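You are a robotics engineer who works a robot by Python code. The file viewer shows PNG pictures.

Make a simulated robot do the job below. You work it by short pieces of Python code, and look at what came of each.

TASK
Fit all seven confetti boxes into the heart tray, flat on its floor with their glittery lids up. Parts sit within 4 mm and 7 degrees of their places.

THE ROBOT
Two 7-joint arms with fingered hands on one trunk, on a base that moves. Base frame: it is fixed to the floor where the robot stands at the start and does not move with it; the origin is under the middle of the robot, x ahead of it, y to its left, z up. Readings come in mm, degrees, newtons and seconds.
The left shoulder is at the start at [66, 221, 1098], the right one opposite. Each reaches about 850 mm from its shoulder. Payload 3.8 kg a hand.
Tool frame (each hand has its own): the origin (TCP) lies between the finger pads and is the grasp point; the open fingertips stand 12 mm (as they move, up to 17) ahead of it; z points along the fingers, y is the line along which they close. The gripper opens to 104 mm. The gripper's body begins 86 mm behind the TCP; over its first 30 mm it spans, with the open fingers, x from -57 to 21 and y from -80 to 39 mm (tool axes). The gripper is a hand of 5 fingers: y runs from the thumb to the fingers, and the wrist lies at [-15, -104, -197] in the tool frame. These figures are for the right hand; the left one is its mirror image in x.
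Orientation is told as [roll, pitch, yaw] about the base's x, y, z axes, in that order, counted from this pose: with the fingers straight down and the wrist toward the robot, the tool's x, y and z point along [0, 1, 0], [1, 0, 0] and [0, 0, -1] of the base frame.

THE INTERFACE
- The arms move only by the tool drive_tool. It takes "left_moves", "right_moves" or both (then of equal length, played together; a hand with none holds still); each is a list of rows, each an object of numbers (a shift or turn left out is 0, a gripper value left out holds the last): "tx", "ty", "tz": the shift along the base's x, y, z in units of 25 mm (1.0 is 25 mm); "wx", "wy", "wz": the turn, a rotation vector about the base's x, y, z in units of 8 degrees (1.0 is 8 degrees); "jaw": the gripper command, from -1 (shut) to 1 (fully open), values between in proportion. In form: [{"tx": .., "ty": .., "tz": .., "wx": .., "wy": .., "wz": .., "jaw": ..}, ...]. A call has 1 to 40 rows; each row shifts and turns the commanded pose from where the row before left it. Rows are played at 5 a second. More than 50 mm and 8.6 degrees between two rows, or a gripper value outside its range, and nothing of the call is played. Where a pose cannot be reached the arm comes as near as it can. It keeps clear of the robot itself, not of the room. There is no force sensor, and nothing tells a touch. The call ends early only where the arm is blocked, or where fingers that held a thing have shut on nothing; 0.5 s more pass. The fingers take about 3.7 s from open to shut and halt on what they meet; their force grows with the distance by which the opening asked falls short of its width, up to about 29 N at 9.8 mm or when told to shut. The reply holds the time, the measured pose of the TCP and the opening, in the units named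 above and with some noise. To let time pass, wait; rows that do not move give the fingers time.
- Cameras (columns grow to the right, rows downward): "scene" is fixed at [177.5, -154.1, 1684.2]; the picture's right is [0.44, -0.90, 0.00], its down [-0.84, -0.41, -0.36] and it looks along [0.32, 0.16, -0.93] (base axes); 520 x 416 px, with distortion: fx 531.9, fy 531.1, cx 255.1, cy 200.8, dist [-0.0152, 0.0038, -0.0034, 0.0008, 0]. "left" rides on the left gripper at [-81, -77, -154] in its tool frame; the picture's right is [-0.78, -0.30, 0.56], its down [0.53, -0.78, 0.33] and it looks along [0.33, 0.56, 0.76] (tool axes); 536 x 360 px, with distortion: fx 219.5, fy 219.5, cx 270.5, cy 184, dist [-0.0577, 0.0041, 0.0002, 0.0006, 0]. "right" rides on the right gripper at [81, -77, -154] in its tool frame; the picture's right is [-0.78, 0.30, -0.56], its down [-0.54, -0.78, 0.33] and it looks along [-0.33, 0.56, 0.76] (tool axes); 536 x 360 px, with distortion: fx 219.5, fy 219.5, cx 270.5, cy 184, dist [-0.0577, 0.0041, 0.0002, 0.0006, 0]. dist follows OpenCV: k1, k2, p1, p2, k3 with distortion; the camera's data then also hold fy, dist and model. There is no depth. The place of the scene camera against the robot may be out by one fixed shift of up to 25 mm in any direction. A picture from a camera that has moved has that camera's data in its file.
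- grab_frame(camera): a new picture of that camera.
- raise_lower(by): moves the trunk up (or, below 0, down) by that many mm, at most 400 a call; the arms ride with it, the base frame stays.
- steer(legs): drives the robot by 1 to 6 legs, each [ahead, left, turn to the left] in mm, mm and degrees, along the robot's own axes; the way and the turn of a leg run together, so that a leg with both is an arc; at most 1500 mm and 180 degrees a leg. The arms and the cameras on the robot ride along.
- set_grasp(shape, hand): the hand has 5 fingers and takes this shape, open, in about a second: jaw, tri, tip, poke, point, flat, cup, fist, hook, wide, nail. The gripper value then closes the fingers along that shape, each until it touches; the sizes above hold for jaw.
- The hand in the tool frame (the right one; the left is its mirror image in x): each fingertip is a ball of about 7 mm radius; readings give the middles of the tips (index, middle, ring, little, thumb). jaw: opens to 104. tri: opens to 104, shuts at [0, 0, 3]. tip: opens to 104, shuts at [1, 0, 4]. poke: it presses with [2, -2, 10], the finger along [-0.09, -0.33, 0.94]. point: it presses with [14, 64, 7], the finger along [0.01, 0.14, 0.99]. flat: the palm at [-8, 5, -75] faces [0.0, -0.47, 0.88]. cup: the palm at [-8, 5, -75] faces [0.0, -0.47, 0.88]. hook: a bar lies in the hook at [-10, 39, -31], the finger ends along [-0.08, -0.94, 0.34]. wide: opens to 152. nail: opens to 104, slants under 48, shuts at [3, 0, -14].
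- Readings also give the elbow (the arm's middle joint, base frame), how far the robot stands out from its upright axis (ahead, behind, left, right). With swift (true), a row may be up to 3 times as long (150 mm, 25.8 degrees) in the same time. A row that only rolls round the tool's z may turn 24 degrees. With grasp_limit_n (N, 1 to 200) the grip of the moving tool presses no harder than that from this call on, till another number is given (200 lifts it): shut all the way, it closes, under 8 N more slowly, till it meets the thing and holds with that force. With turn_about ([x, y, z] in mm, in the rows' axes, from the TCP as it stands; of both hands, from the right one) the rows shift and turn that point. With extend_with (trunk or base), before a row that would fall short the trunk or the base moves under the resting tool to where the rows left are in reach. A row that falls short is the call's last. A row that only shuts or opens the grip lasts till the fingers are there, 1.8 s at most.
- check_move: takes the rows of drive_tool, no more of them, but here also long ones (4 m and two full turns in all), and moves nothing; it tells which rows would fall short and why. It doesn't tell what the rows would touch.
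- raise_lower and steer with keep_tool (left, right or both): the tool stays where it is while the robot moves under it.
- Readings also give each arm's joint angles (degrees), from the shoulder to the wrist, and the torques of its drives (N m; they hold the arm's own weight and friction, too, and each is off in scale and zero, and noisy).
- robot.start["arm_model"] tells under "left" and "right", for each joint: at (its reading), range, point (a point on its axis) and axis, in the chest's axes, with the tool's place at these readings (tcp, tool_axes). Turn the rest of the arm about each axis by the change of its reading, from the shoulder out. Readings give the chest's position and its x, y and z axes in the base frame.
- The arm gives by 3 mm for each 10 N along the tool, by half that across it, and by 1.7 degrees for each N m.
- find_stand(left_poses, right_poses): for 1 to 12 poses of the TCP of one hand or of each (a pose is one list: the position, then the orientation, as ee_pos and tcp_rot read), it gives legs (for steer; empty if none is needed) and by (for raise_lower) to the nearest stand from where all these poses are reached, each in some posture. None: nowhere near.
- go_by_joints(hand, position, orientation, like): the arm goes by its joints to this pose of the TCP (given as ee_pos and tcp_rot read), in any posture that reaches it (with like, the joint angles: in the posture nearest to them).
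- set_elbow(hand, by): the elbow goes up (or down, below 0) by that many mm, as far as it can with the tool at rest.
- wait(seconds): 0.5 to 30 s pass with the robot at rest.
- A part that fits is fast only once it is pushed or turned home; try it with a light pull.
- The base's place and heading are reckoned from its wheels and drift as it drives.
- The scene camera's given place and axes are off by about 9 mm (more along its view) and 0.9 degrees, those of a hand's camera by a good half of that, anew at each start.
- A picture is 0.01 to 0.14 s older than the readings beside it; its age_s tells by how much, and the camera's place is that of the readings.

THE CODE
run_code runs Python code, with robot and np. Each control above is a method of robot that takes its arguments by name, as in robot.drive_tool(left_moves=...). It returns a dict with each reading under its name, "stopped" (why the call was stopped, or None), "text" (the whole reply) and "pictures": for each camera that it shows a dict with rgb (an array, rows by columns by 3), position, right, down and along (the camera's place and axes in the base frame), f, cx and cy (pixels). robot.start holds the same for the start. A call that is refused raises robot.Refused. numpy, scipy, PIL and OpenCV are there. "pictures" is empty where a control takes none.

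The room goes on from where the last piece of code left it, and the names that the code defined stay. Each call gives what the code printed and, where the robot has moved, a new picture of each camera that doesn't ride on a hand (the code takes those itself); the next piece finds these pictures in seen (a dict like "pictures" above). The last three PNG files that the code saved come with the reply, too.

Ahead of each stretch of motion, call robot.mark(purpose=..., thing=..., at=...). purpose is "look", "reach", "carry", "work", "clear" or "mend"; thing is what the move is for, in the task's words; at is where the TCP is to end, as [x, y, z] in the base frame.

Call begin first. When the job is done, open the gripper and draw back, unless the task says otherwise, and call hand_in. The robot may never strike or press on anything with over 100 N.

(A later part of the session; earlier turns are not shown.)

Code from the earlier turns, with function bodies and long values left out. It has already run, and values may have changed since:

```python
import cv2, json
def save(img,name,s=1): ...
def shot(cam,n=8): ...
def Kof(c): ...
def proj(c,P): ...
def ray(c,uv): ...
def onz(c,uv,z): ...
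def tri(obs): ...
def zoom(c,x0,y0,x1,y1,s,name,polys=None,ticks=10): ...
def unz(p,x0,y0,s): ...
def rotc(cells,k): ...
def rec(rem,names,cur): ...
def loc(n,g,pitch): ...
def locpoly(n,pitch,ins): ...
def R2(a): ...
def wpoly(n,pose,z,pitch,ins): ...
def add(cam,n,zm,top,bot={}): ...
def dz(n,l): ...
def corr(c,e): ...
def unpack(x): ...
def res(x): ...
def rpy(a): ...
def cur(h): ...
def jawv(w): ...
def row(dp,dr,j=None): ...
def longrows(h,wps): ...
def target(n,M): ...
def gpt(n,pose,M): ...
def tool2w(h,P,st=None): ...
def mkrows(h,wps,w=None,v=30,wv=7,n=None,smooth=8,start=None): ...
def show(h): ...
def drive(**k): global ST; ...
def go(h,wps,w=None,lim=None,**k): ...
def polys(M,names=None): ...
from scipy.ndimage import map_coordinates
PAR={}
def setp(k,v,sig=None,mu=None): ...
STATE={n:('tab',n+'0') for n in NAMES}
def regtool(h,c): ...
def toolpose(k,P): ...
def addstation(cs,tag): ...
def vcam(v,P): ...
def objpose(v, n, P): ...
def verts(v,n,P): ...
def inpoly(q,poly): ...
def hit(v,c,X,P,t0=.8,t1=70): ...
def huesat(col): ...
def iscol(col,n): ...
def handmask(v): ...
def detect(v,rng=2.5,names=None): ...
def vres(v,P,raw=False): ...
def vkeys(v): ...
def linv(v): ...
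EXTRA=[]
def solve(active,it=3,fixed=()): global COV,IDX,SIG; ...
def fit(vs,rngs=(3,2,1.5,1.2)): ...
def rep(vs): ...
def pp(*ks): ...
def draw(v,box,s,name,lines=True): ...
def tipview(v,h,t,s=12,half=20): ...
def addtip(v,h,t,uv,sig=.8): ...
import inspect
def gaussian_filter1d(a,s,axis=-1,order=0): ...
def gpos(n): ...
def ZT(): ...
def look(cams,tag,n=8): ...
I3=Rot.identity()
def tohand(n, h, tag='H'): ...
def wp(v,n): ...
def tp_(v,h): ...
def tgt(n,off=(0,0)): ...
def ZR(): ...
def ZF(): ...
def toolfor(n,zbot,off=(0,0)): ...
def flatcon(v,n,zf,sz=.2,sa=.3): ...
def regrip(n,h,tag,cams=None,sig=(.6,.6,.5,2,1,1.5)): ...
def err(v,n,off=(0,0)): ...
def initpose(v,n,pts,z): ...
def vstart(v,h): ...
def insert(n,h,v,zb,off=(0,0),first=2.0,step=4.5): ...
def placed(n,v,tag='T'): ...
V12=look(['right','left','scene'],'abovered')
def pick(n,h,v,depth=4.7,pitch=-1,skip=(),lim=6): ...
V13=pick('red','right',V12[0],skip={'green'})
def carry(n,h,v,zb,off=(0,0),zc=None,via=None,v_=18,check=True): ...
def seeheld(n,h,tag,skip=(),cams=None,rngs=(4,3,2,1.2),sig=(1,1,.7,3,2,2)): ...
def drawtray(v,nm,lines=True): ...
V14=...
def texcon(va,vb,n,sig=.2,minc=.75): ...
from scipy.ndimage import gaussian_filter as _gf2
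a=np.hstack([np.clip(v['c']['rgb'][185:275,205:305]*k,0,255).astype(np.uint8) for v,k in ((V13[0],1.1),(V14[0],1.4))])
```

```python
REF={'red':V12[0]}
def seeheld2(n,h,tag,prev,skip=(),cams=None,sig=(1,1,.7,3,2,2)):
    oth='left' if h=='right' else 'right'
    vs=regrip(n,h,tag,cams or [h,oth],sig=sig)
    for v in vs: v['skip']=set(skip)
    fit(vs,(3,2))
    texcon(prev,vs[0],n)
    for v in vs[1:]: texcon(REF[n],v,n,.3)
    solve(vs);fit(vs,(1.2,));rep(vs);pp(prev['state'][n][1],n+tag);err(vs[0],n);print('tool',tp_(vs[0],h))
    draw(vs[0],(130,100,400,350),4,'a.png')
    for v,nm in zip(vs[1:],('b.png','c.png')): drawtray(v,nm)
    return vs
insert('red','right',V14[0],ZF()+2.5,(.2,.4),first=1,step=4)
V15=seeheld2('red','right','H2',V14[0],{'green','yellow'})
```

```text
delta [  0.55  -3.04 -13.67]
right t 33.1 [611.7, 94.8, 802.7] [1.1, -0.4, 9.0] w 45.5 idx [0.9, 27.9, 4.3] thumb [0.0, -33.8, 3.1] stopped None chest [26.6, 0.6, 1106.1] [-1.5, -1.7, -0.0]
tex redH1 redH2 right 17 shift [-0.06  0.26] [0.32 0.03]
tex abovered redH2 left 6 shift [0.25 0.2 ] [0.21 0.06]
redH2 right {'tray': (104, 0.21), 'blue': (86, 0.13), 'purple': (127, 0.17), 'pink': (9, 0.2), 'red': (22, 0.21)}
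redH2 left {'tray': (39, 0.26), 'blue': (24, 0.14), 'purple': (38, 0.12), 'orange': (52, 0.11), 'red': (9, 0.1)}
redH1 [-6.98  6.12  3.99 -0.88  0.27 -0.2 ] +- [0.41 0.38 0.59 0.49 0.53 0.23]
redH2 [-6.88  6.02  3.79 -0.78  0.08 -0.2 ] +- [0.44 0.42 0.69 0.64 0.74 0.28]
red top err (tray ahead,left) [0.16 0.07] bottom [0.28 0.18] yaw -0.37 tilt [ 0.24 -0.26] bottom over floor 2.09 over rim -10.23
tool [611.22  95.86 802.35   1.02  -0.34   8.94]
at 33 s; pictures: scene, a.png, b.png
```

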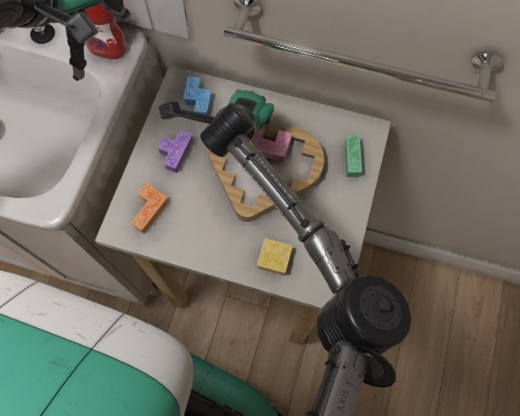

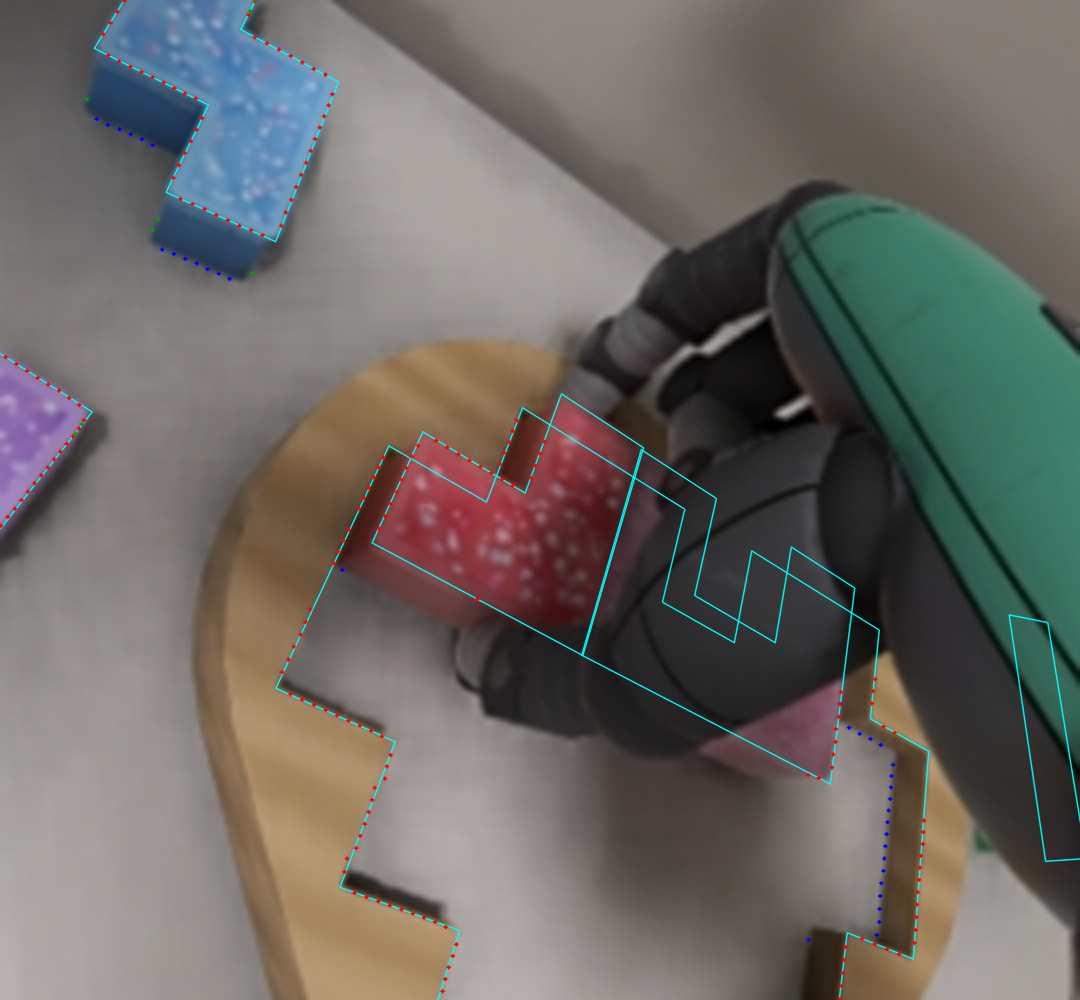

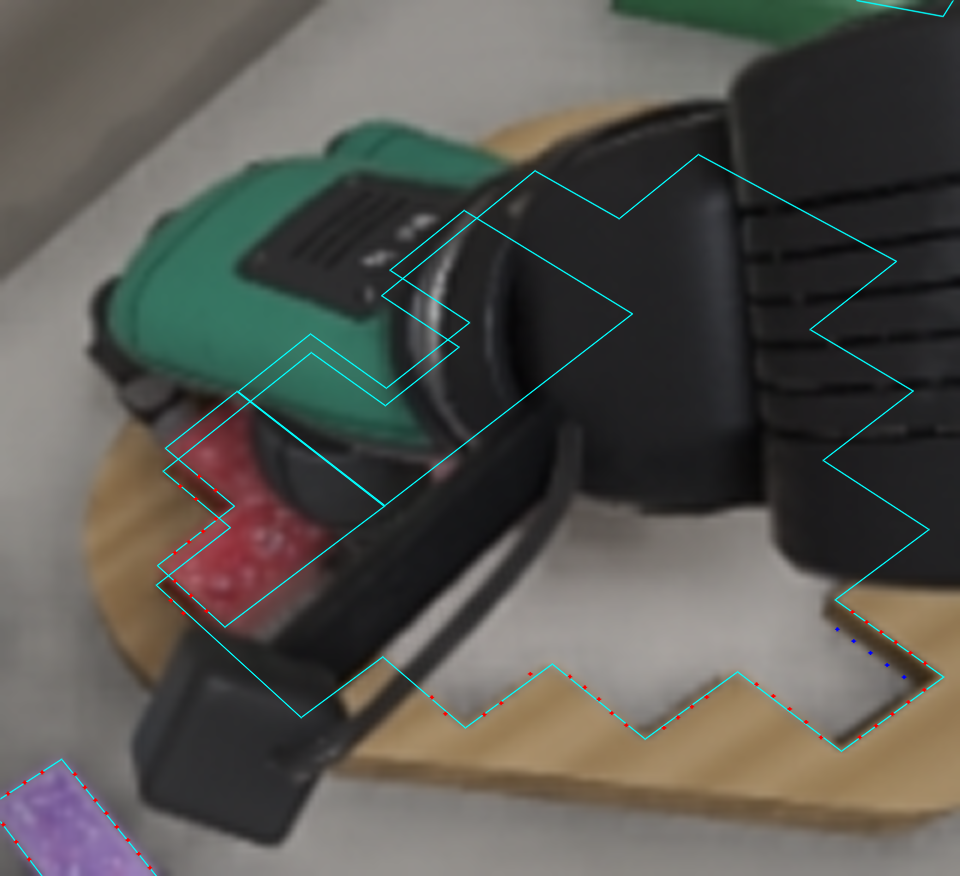

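```python
def release(n,h,v,w,dz=0):
    c,co=vstart(v,h)
    robot.mark(purpose='clear',thing=n+' confetti box',at=(c+[0,0,28]).tolist())
    drive(**{h+'_moves':[row([0,0,dz],I3,jawv(w))]+[dict(jaw=jawv(w))]*(1 if dz else 0)});placed(n,v);return c+[0,0,dz],co
def reach(n,h,c,co,w0,w,up=30,zc=38,via=[],yaw=0):
    g,y=gpos(n);y+=yaw
    robot.mark(purpose='reach',thing=n+' confetti box',at=[*g.tolist(),ZT()-5])
    rows=mkrows(h,[(c+[0,0,up],co)]+via+[([*g,ZT()+zc],[0,-1,y]),([*g,ZT()+18],[0,-1,y])],w=w,v=24,smooth=6,start=(c,co))
    for a in rows[:2]: a['jaw']=jawv(w0)
    return rows
c,co=release('red','right',V15[0],64,-.6)
drive(right_moves=reach('green','right',c,co,64,91))
setp('pinkT2',PAR['pinkT'],[2,2,2]);STATE['pink']=('tray','pinkT2')
V16=look(['right','left','scene'],'abovegreen');V16[2]['skip']={'yellow','green'};V16[1]['skip']={'green','yellow'}
fit(V16);rep(V16);err(V16[0],'pink');err(V16[0],'red');print(tp_(V16[0],'right'),gpos('green'),ZT())
draw(V16[0],(0,40,380,320),3,'a.png');drawtray(V16[1],'b.png',False)
```

```text
right t 34.8 [611.2, 95.8, 801.8] [1.1, -0.4, 9.0] w 66.9 idx [0.0, 39.1, 3.9] thumb [-0.3, -39.7, 3.3] stopped None chest [26.6, 0.6, 1106.1] [-1.5, -1.7, -0.0]
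right t 38.1 [673.3, -113.7, 804.2] [0.2, -1.0, 26.0] w 95.2 idx [-0.6, 53.7, 4.3] thumb [-0.7, -54.4, 3.2] stopped None chest [26.5, 0.5, 1106.2] [-1.5, -1.7, -0.0]
abovegreen right {'pink': (165, 0.18), 'red': (67, 0.2), 'green': (79, 0.32)}
abovegreen left {'tray': (123, 0.13), 'blue': (25, 0.19), 'purple': (38, 0.12), 'orange': (52, 0.11), 'pink': (64, 0.14), 'red': (38, 0.13)}
abovegreen scene {'tray': (65, 0.21), 'blue': (27, 0.12), 'purple': (32, 0.12), 'orange': (47, 0.06), 'pink': (50, 0.15), 'red': (30, 0.21)}
pink top err (tray ahead,left) [0.39 0.12] bottom [0.39 0.12] yaw -0.43 tilt [0. 0.] bottom over floor 0.00 over rim -12.35
red top err (tray ahead,left) [ 0.47 -0.98] bottom [ 0.47 -0.98] yaw -0.34 tilt [0. 0.] bottom over floor 0.00 over rim -12.35
[ 672.32 -113.82  804.26    0.27   -0.97   25.92] (array([ 671.87, -112.92]), np.float64(26.054305835432462)) 785.551873809735
at 38 s; pictures: scene, a.png, b.png
```

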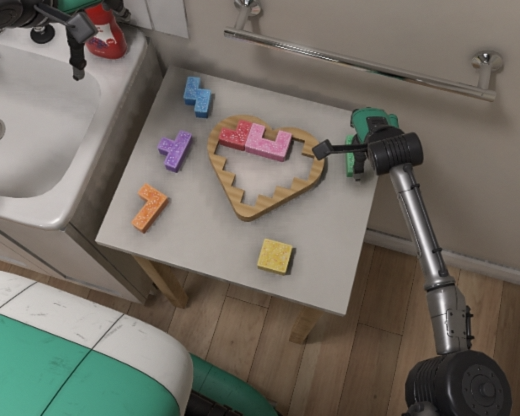

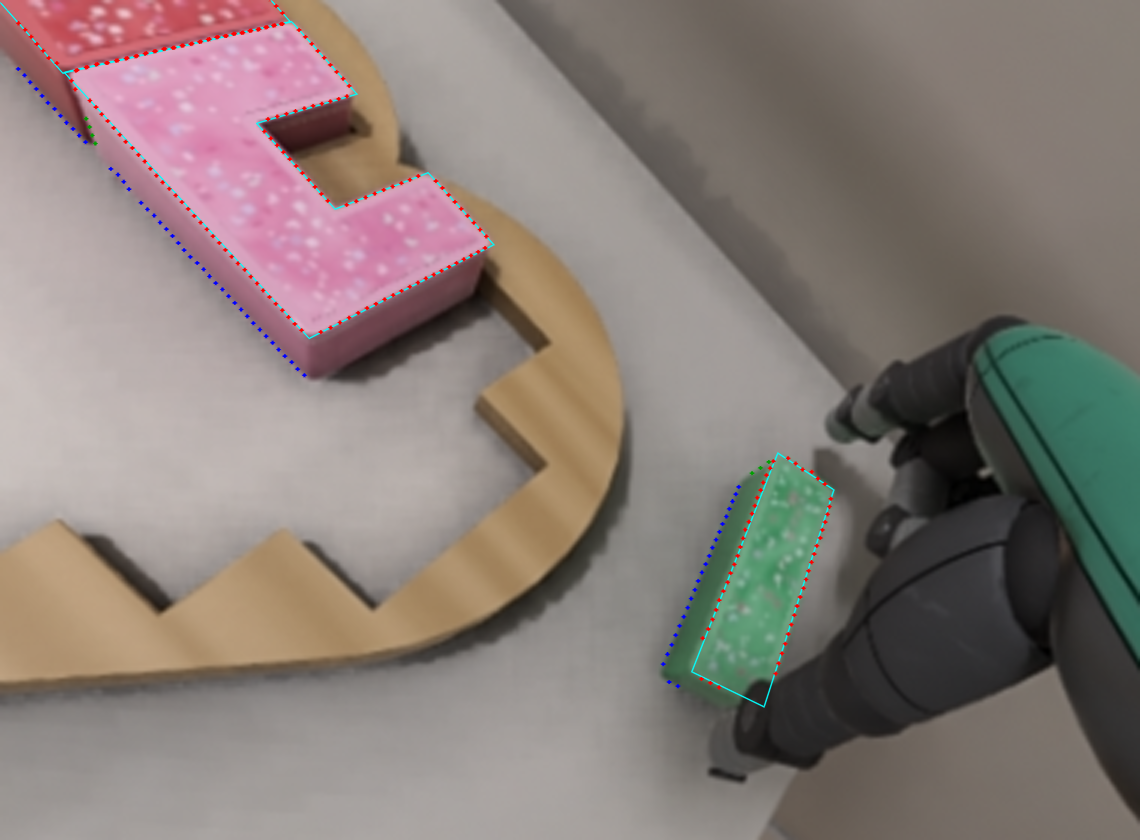

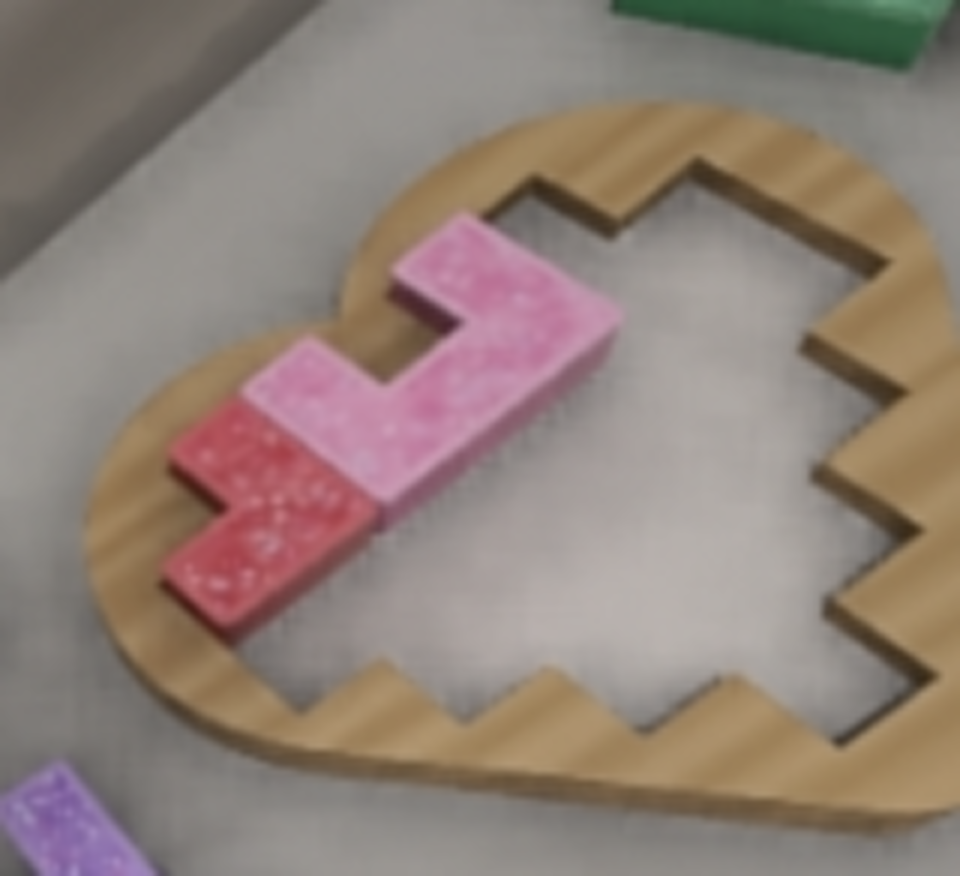

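```python
try:
    for fn in (detect,draw):
        src=inspect.getsource(fn).replace('.max()>2.2','.max()>4.5');exec(src,globals())
    print('patched')
except Exception as e: print(e)
fit(V16,(2,1.2));rep(V16);print(tp_(V16[0],'right'),gpos('green'),ZT());err(V16[0],'red')
REF['green']=V16[0]
V17=pick('green','right',V16[0],skip={'yellow'})
texcon(V16[0],V17[0],'green');flatcon(V17[0],'green',ZT,.3,.6);solve(V17);pp('greenG');print(wp(V17[0],'green'))
```

```text
patched
abovegreen right {'tray': (118, 0.19), 'pink': (165, 0.17), 'red': (62, 0.16), 'green': (79, 0.32)}
abovegreen left {'tray': (122, 0.15), 'blue': (25, 0.14), 'purple': (38, 0.1), 'orange': (52, 0.11), 'pink': (64, 0.16), 'red': (38, 0.16)}
abovegreen scene {'tray': (65, 0.22), 'blue': (27, 0.12), 'purple': (32, 0.12), 'orange': (47, 0.06), 'pink': (50, 0.21), 'red': (30, 0.3)}
[ 672.61 -113.69  804.26    0.26   -0.98   25.97] (array([ 671.93, -112.97]), np.float64(26.03851091176939)) 785.5487231154247
red top err (tray ahead,left) [ 0.64 -0.96] bottom [ 0.64 -0.96] yaw -0.31 tilt [0. 0.] bottom over floor 0.00 over rim -12.34
right t 41.0 [672.4, -112.3, 780.6] [0.2, -1.0, 26.0] w 75.2 idx [-0.5, 42.3, 3.5] thumb [0.4, -45.9, 2.8] stopped None chest [26.4, 0.6, 1106.2] [-1.5, -1.7, -0.0]
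greenG right {'tray': (128, 0.19), 'pink': (185, 0.15), 'red': (45, 0.23), 'green': (47, 0.13)}
greenG [-2.71 -0.07  5.37  0.07  1.27 -0.18] +- [1.3  0.51 0.79 0.47 1.55 0.8 ]
piece [ 669.02 -114.42  786.1     0.3     0.25   25.75] was [ 671.85 -112.92   26.03] tool [ 671.5  -113.11  780.78    0.22   -1.02   25.93] 785.5350965507566
tex abovegreen greenG right 14 shift [0.77 0.03] [0.06 0.09]
greenG [-1.78 -0.3   4.98 -0.02  1.1  -0.01] +- [0.39 0.36 0.47 0.34 0.35 0.24]
[ 669.96 -114.2   785.7     0.21    0.07   25.92]
at 41 s; pictures: scene, a.png
```

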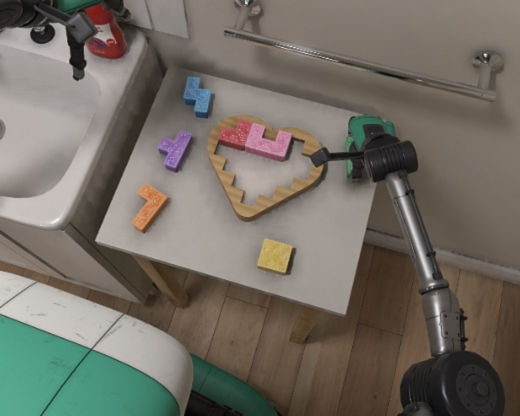

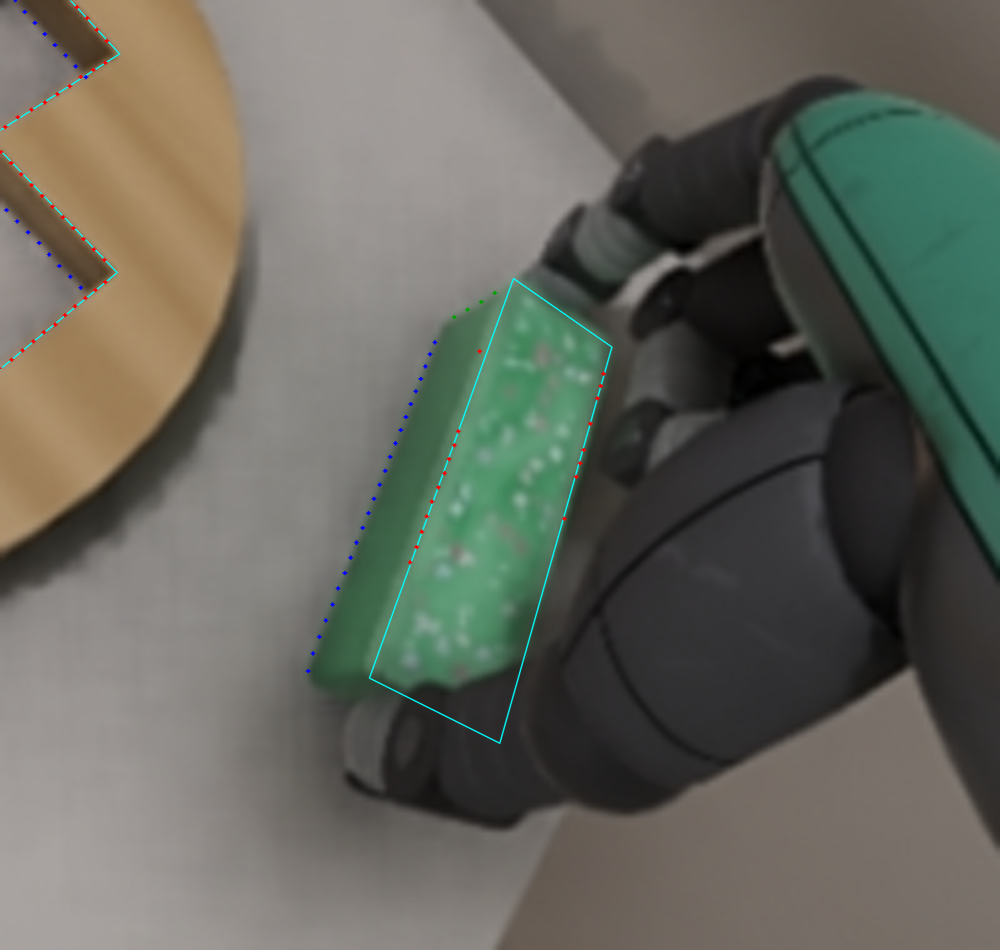

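```python
if carry('green','right',V17[0],ZR()+4,(-3,0),v_=16):
    V18=seeheld2('green','right','H1',V17[0],{'yellow'},['right','left','scene'])
```

```text
22 every row is in reach
right t 45.8 [566.0, 88.0, 814.7] [-0.4, -1.0, 99.4] w 72.8 idx [-0.5, 42.3, 3.5] thumb [0.4, -45.9, 2.8] stopped None chest [27.1, 0.2, 1106.2] [-1.5, -1.7, -0.0]
tex greenG greenH1 right 14 shift [-0.07 -0.53] [0.14 0.2 ]
tex abovegreen greenH1 left too few 0
tex abovegreen greenH1 scene 8 shift [-0.57 -0.19] [0.11 0.12]
greenH1 right {'tray': (101, 0.21), 'purple': (59, 0.19), 'orange': (80, 0.1), 'pink': (42, 0.11), 'red': (3, 1.27), 'green': (30, 0.63)}
greenH1 left {'tray': (90, 0.16), 'blue': (25, 0.12), 'purple': (38, 0.13), 'orange': (52, 0.09), 'red': (6, 0.54), 'green': (13, 0.28)}
greenH1 scene {'tray': (36, 0.29), 'blue': (25, 0.11), 'purple': (32, 0.13), 'orange': (47, 0.09), 'pink': (5, 0.33), 'green': (14, 0.44)}
greenG [-1.65 -0.73  4.99 -0.22  1.18 -0.02] +- [0.3  0.28 0.45 0.33 0.34 0.22]
greenH1 [-2.06 -0.31  5.64 -2.08  1.65  0.38] +- [0.34 0.33 0.59 0.76 0.59 0.34]
green top err (tray ahead,left) [-4.    1.02] bottom [-2.83  0.7 ] yaw 0.56 tilt [-2.57  0.73] bottom over floor 17.07 over rim 4.71
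tool [566.06  88.25 815.25  -0.49  -0.92  99.28]
at 46 s; pictures: scene, a.png, b.png, c.png
```

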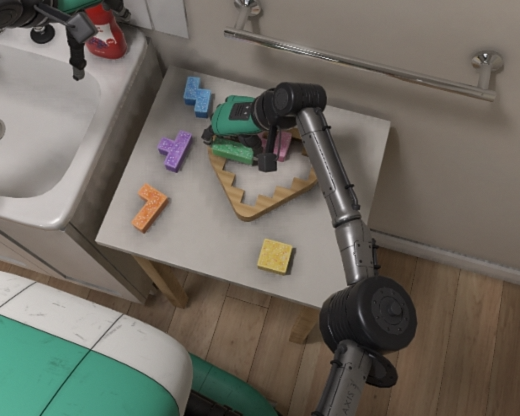

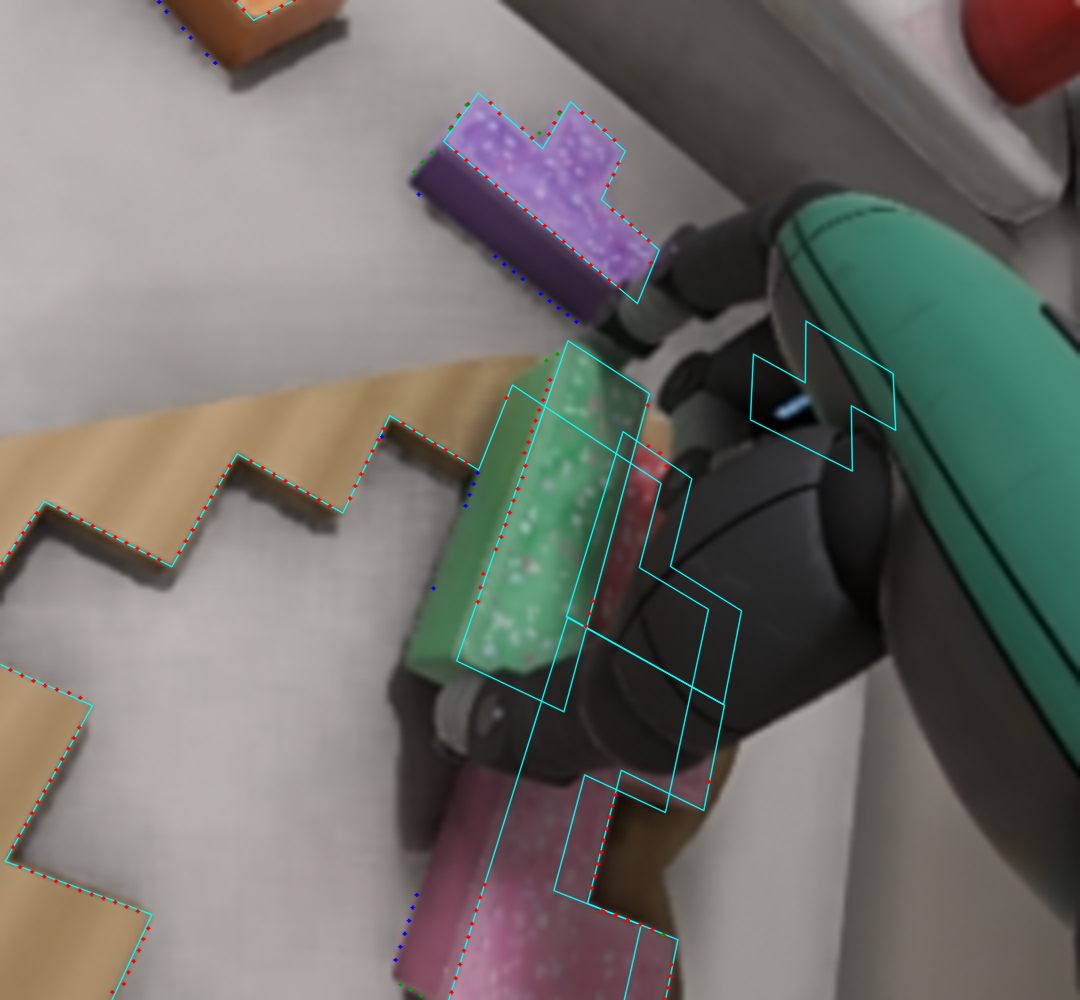

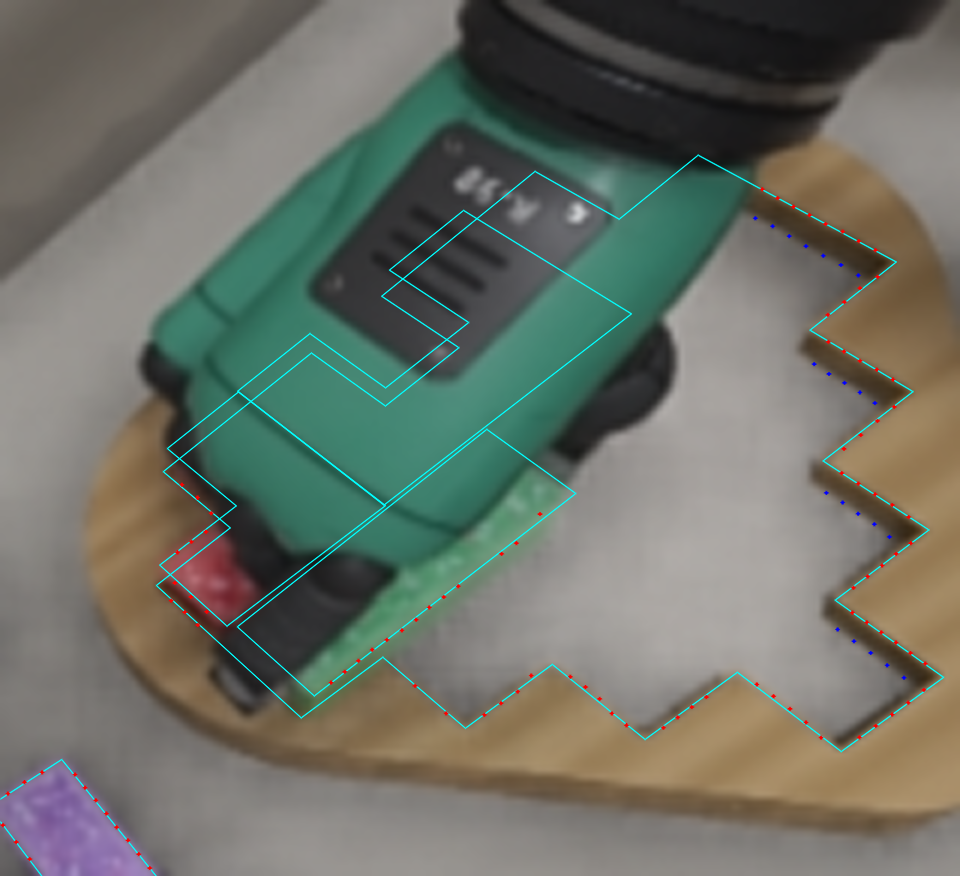

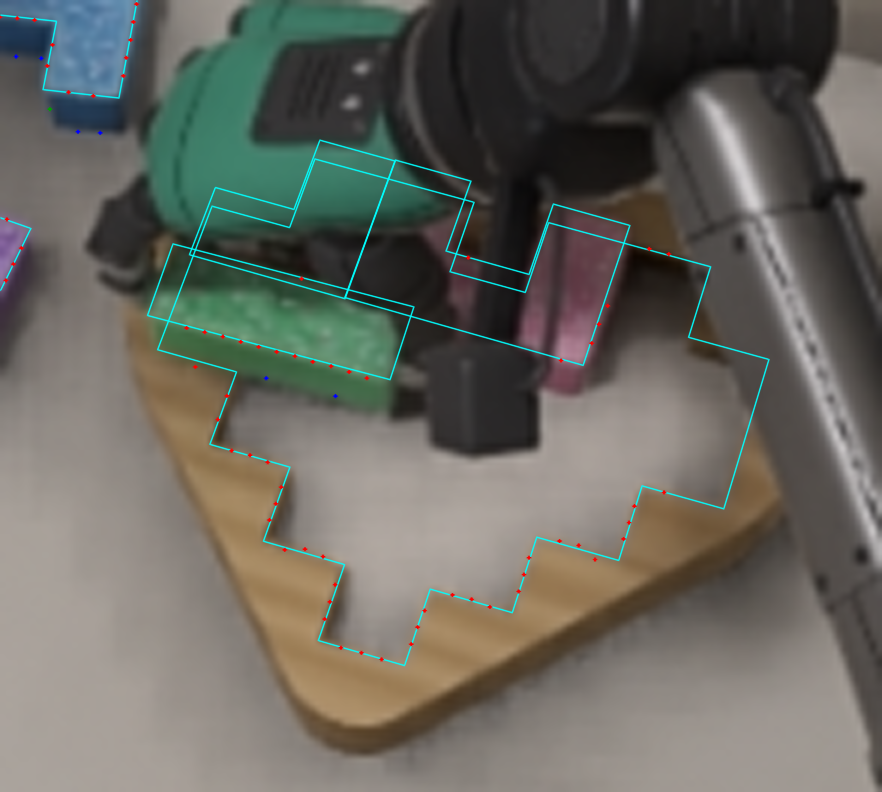

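```python
for v in V18: v['skip']|={'green','red'}
texcon(V17[0],V18[0],'green',.15)
fit(V18,(1.2,1.2));pp('greenG','greenH1');err(V18[0],'green');print(tp_(V18[0],'right'),PAR[V18[0]['tk']['right']])
a=np.hstack([np.clip(v['c']['rgb'][175:290,215:305]*k,0,255).astype(np.uint8) for v,k in ((V17[0],1.2),(V18[0],1.2))]);save(a,'a.png',7)
draw(V16[0],(205,175,305,290),9,'b.png');draw(V18[0],(205,175,305,290),9,'c.png')
```

```text
tex greenG greenH1 right 16 shift [ 0.01 -0.05] [0.05 0.1 ]
greenG [-1.64 -0.78  5.01 -0.08  1.15 -0.02] +- [0.3  0.28 0.45 0.34 0.34 0.23]
greenH1 [-1.86 -0.62  5.33 -0.39  1.3   0.46] +- [0.35 0.35 0.59 0.94 0.51 0.32]
green top err (tray ahead,left) [-3.69  1.21] bottom [-3.29  1.04] yaw 0.64 tilt [-0.88  0.38] bottom over floor 16.74 over rim 4.39
[566.07  88.23 815.27  -0.49  -0.92  99.28] [ 0.22  0.71 -0.22  0.04 -0.03 -0.05]
at 46 s; pictures: a.png, b.png, c.png
```

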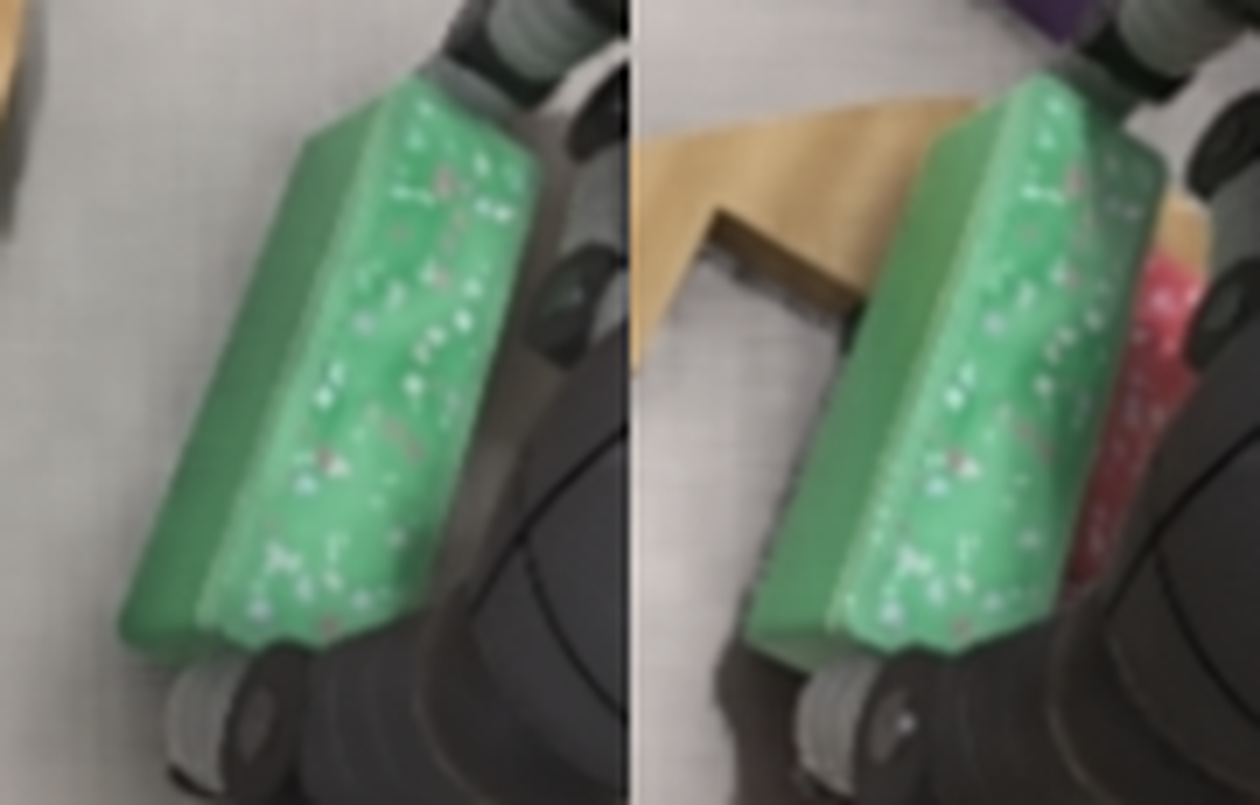

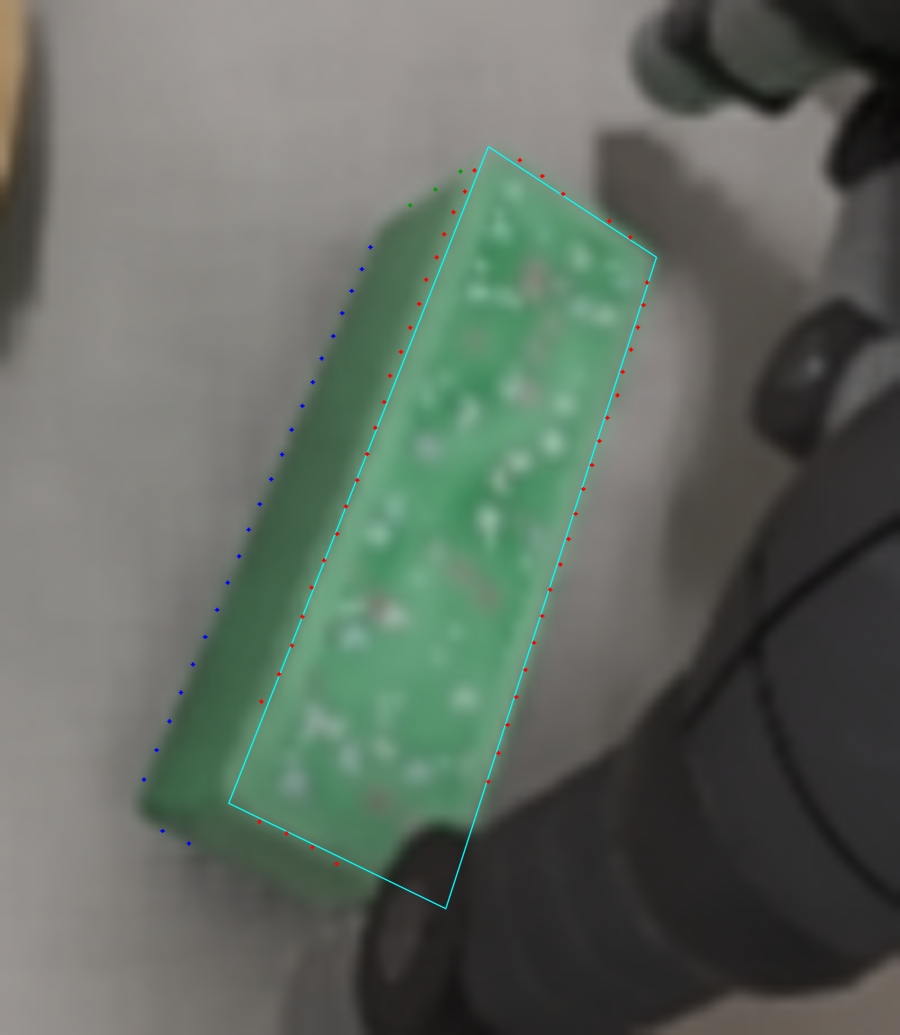

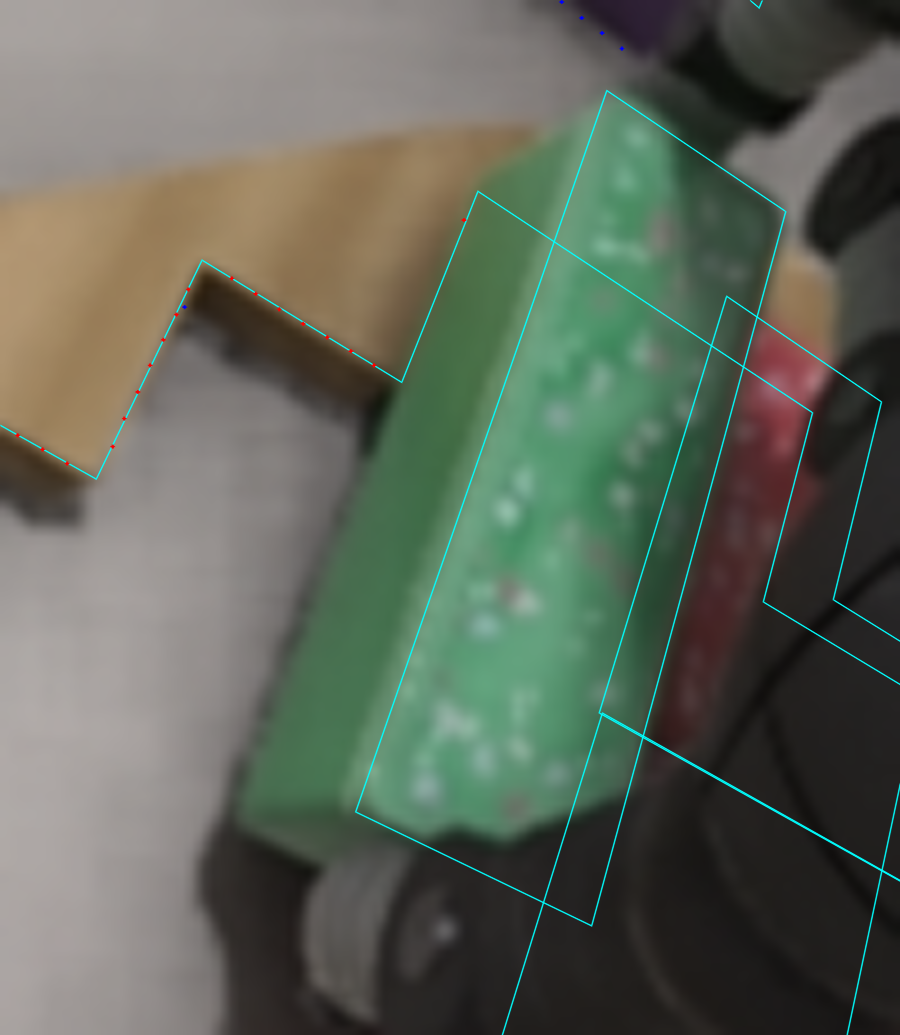

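```python
insert('green','right',V18[0],ZF()+2.5,(.2,0),first=1,step=4)
V19=seeheld2('green','right','H2',V18[0],{'green','yellow','red'},['right','scene'],sig=(.7,.7,.4,2,1,1.5))
```

```text
delta [  3.97  -0.55 -14.22]
right t 47.2 [571.5, 86.4, 801.0] [0.3, -1.3, 99.0] w 72.5 idx [-0.5, 42.3, 3.5] thumb [0.4, -45.9, 2.8] stopped None chest [27.1, 0.3, 1106.2] [-1.5, -1.7, -0.0]
tex greenH1 greenH2 right 18 shift [-0.01  0.08] [0.04 0.06]
tex abovegreen greenH2 scene 6 shift [-0.05  0.02] [0.24 0.21]
greenH2 right {'tray': (113, 0.16), 'purple': (69, 0.18), 'orange': (86, 0.12), 'pink': (44, 0.18)}
greenH2 scene {'tray': (38, 0.23), 'blue': (25, 0.12), 'purple': (32, 0.13), 'orange': (47, 0.07), 'pink': (4, 0.42)}
greenH1 [-1.88 -0.59  5.38 -0.39  1.34  0.42] +- [0.31 0.31 0.56 0.93 0.49 0.31]
greenH2 [-1.86 -0.55  5.36  0.41  1.31  0.35] +- [0.33 0.34 0.61 1.4  0.6  0.38]
green top err (tray ahead,left) [ 0.66 -0.66] bottom [ 0.4  -0.68] yaw 0.06 tilt [0.56 0.06] bottom over floor 2.39 over rim -9.97
tool [570.7   87.09 800.86   0.16  -1.25  98.79]
at 47 s; pictures: scene, a.png, b.png
```

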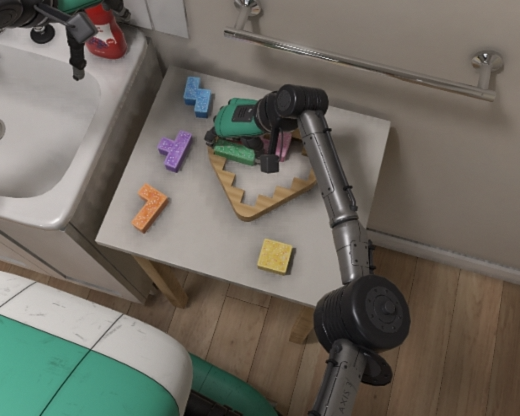

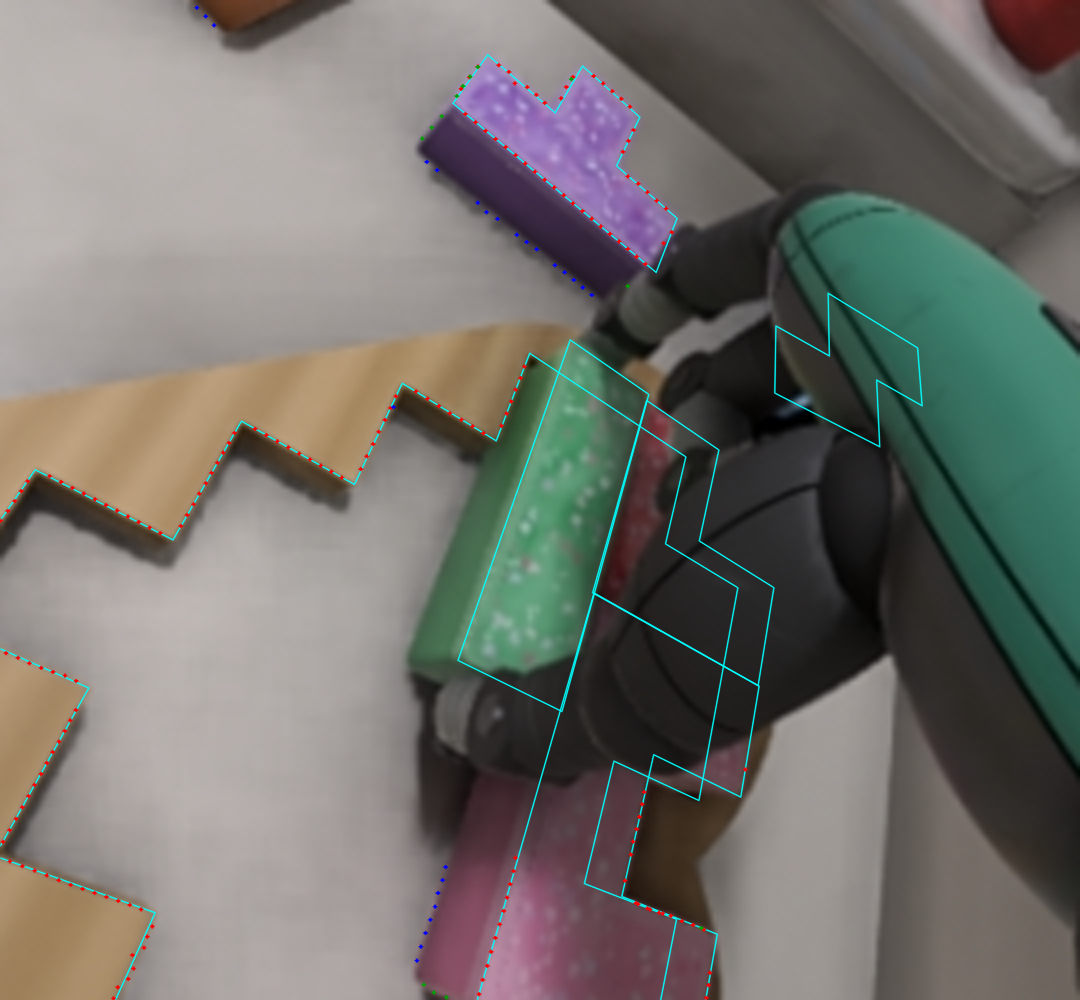

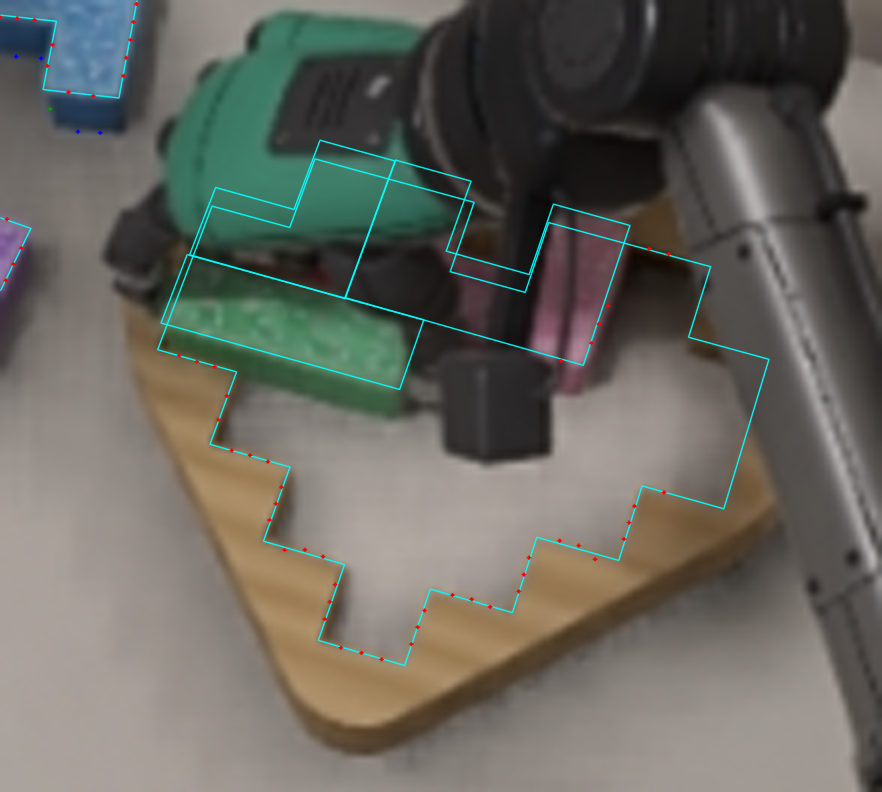

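```python
c,co=vstart(V19[0],'right')
robot.mark(purpose='clear',thing='green confetti box',at=(c+[0,0,28]).tolist())
drive(right_moves=[row([-.2,.7,-.5],I3,jawv(88)),dict(jaw=jawv(88))]);placed('green',V19[0]);c=c+[-.2,.7,-.5]
rr=reach('yellow','right',c,co,88,65,up=32)
rr[2]['jaw']=jawv(88)
g,y=gpos('orange')
robot.mark(purpose='reach',thing='orange confetti box',at=[*g.tolist(),ZT()-5])
ST=robot.set_grasp(shape='tip',hand='left');show('left')
lr=mkrows('left',[([470,205,900],-4),([g[0]+14,g[1],ZT()+32],[0,-1,y]),([*g,ZT()+18],[0,-1,y])],w=91,n=len(rr),smooth=6)
t=robot.check_move(right_moves=rr,left_moves=lr)['text'];print(len(rr),t)
if t.startswith('every row'):
    drive(right_moves=rr,left_moves=lr)
    for n in ('pink','red'): setp(n+'T3',PAR[STATE[n][1]],[1,1,1]);STATE[n]=('tray',n+'T3')
    V20=look(['left','right','scene'],'aboveorange');V20[2]['skip']={'yellow','orange'}
    fit(V20,(4,3,2,1.2));rep(V20)
    for n in ('pink','red','green'): err(V20[0],n)
    print(tp_(V20[0],'left'),gpos('orange'),ZT());pp('e_left','e_right',*V20[0]['tk'].values())
    draw(V20[0],(150,0,536,340),3,'a.png');draw(V20[1],(100,0,400,320),3,'b.png');drawtray(V20[2],'c.png')
```

```text
right t 48.9 [571.6, 88.7, 800.7] [0.2, -1.4, 98.7] w 87.2 idx [0.4, 51.0, 4.5] thumb [-0.7, -51.8, 3.1] stopped None chest [27.0, 0.2, 1106.2] [-1.5, -1.7, -0.0]
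left t 49.8 [531.0, 273.9, 1055.4] [0.1, -0.1, 0.0] w 103.3 idx [0.1, 58.0, 3.4] thumb [-0.3, -59.3, 1.8] stopped None chest [27.0, 0.2, 1106.2] [-1.5, -1.7, -0.0]
17 every row is in reach
left fingertips at the last pose, as now bent (base frame): [[459.0, 168.0, 801.0], [398.0, 185.0, 849.0], [397.0, 201.0, 856.0], [396.0, 213.0, 860.0], [343.0, 183.0, 801.0]]
right fingertips at the last pose, as now bent (base frame): [[479.0, -68.0, 802.0], [425.0, -87.0, 852.0], [425.0, -105.0, 859.0], [426.0, -116.0, 866.0], [377.0, -88.0, 800.0]]
left t 53.7 [402.1, 177.1, 803.6] [-0.1, -0.7, -7.3] w 90.0 idx [-0.3, 52.8, 3.6] thumb [0.3, -53.1, 3.4] stopped None chest [27.7, -0.4, 1105.9] [-1.5, -1.7, -0.0]
right t 53.7 [429.0, -78.9, 804.1] [0.4, -1.2, 11.1] w 65.4 idx [0.0, 39.3, 3.8] thumb [0.1, -39.9, 3.7] stopped None chest [27.7, -0.4, 1105.9] [-1.5, -1.7, -0.0]
aboveorange left {'tray': (79, 0.17), 'blue': (34, 0.17), 'purple': (15, 0.08), 'orange': (21, 0.24), 'pink': (61, 0.19), 'yellow': (76, 0.17), 'red': (31, 0.34), 'green': (61, 0.19)}
aboveorange right {'tray': (89, 0.15), 'purple': (14, 0.11), 'orange': (8, 0.07), 'pink': (64, 0.21), 'yellow': (89, 0.22), 'red': (29, 0.32), 'green': (67, 0.22)}
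aboveorange scene {'tray': (60, 0.18), 'blue': (32, 0.15), 'purple': (32, 0.11), 'pink': (46, 0.14), 'red': (23, 0.24), 'green': (34, 0.12)}
pink top err (tray ahead,left) [0.5  0.23] bottom [0.5  0.23] yaw -0.45 tilt [0. 0.] bottom over floor 0.00 over rim -12.35
red top err (tray ahead,left) [-0.64 -1.  ] bottom [-0.64 -1.  ] yaw 0.23 tilt [0. 0.] bottom over floor 0.00 over rim -12.35
green top err (tray ahead,left) [0.01 0.58] bottom [0.01 0.58] yaw 0.53 tilt [0. 0.] bottom over floor 0.00 over rim -12.35
[401.69 176.23 803.38   0.01  -0.87  -7.37] (array([402.16, 175.87]), np.float64(-7.174292515525945)) 785.4279689397898
e_left [-1.47 -3.57  2.62  0.14 -0.72  0.41 -0.08] +- [0.33 0.35 0.54 0.05 0.04 0.04 0.12]
e_right [ 0.98 -1.05 -6.3  -0.01 -0.42 -0.01 -0.07] +- [0.26 0.22 0.35 0.03 0.03 0.03 0.07]
vleft11 [-0.96  0.29  0.3  -0.08 -0.02  0.06] +- [0.26 0.21 0.25 0.05 0.05 0.04]
vright19 [-0.14 -0.81  0.12  0.07 -0.   -0.03] +- [0.15 0.14 0.19 0.05 0.05 0.03]
at 54 s; pictures: scene, a.png, b.png, c.png
```

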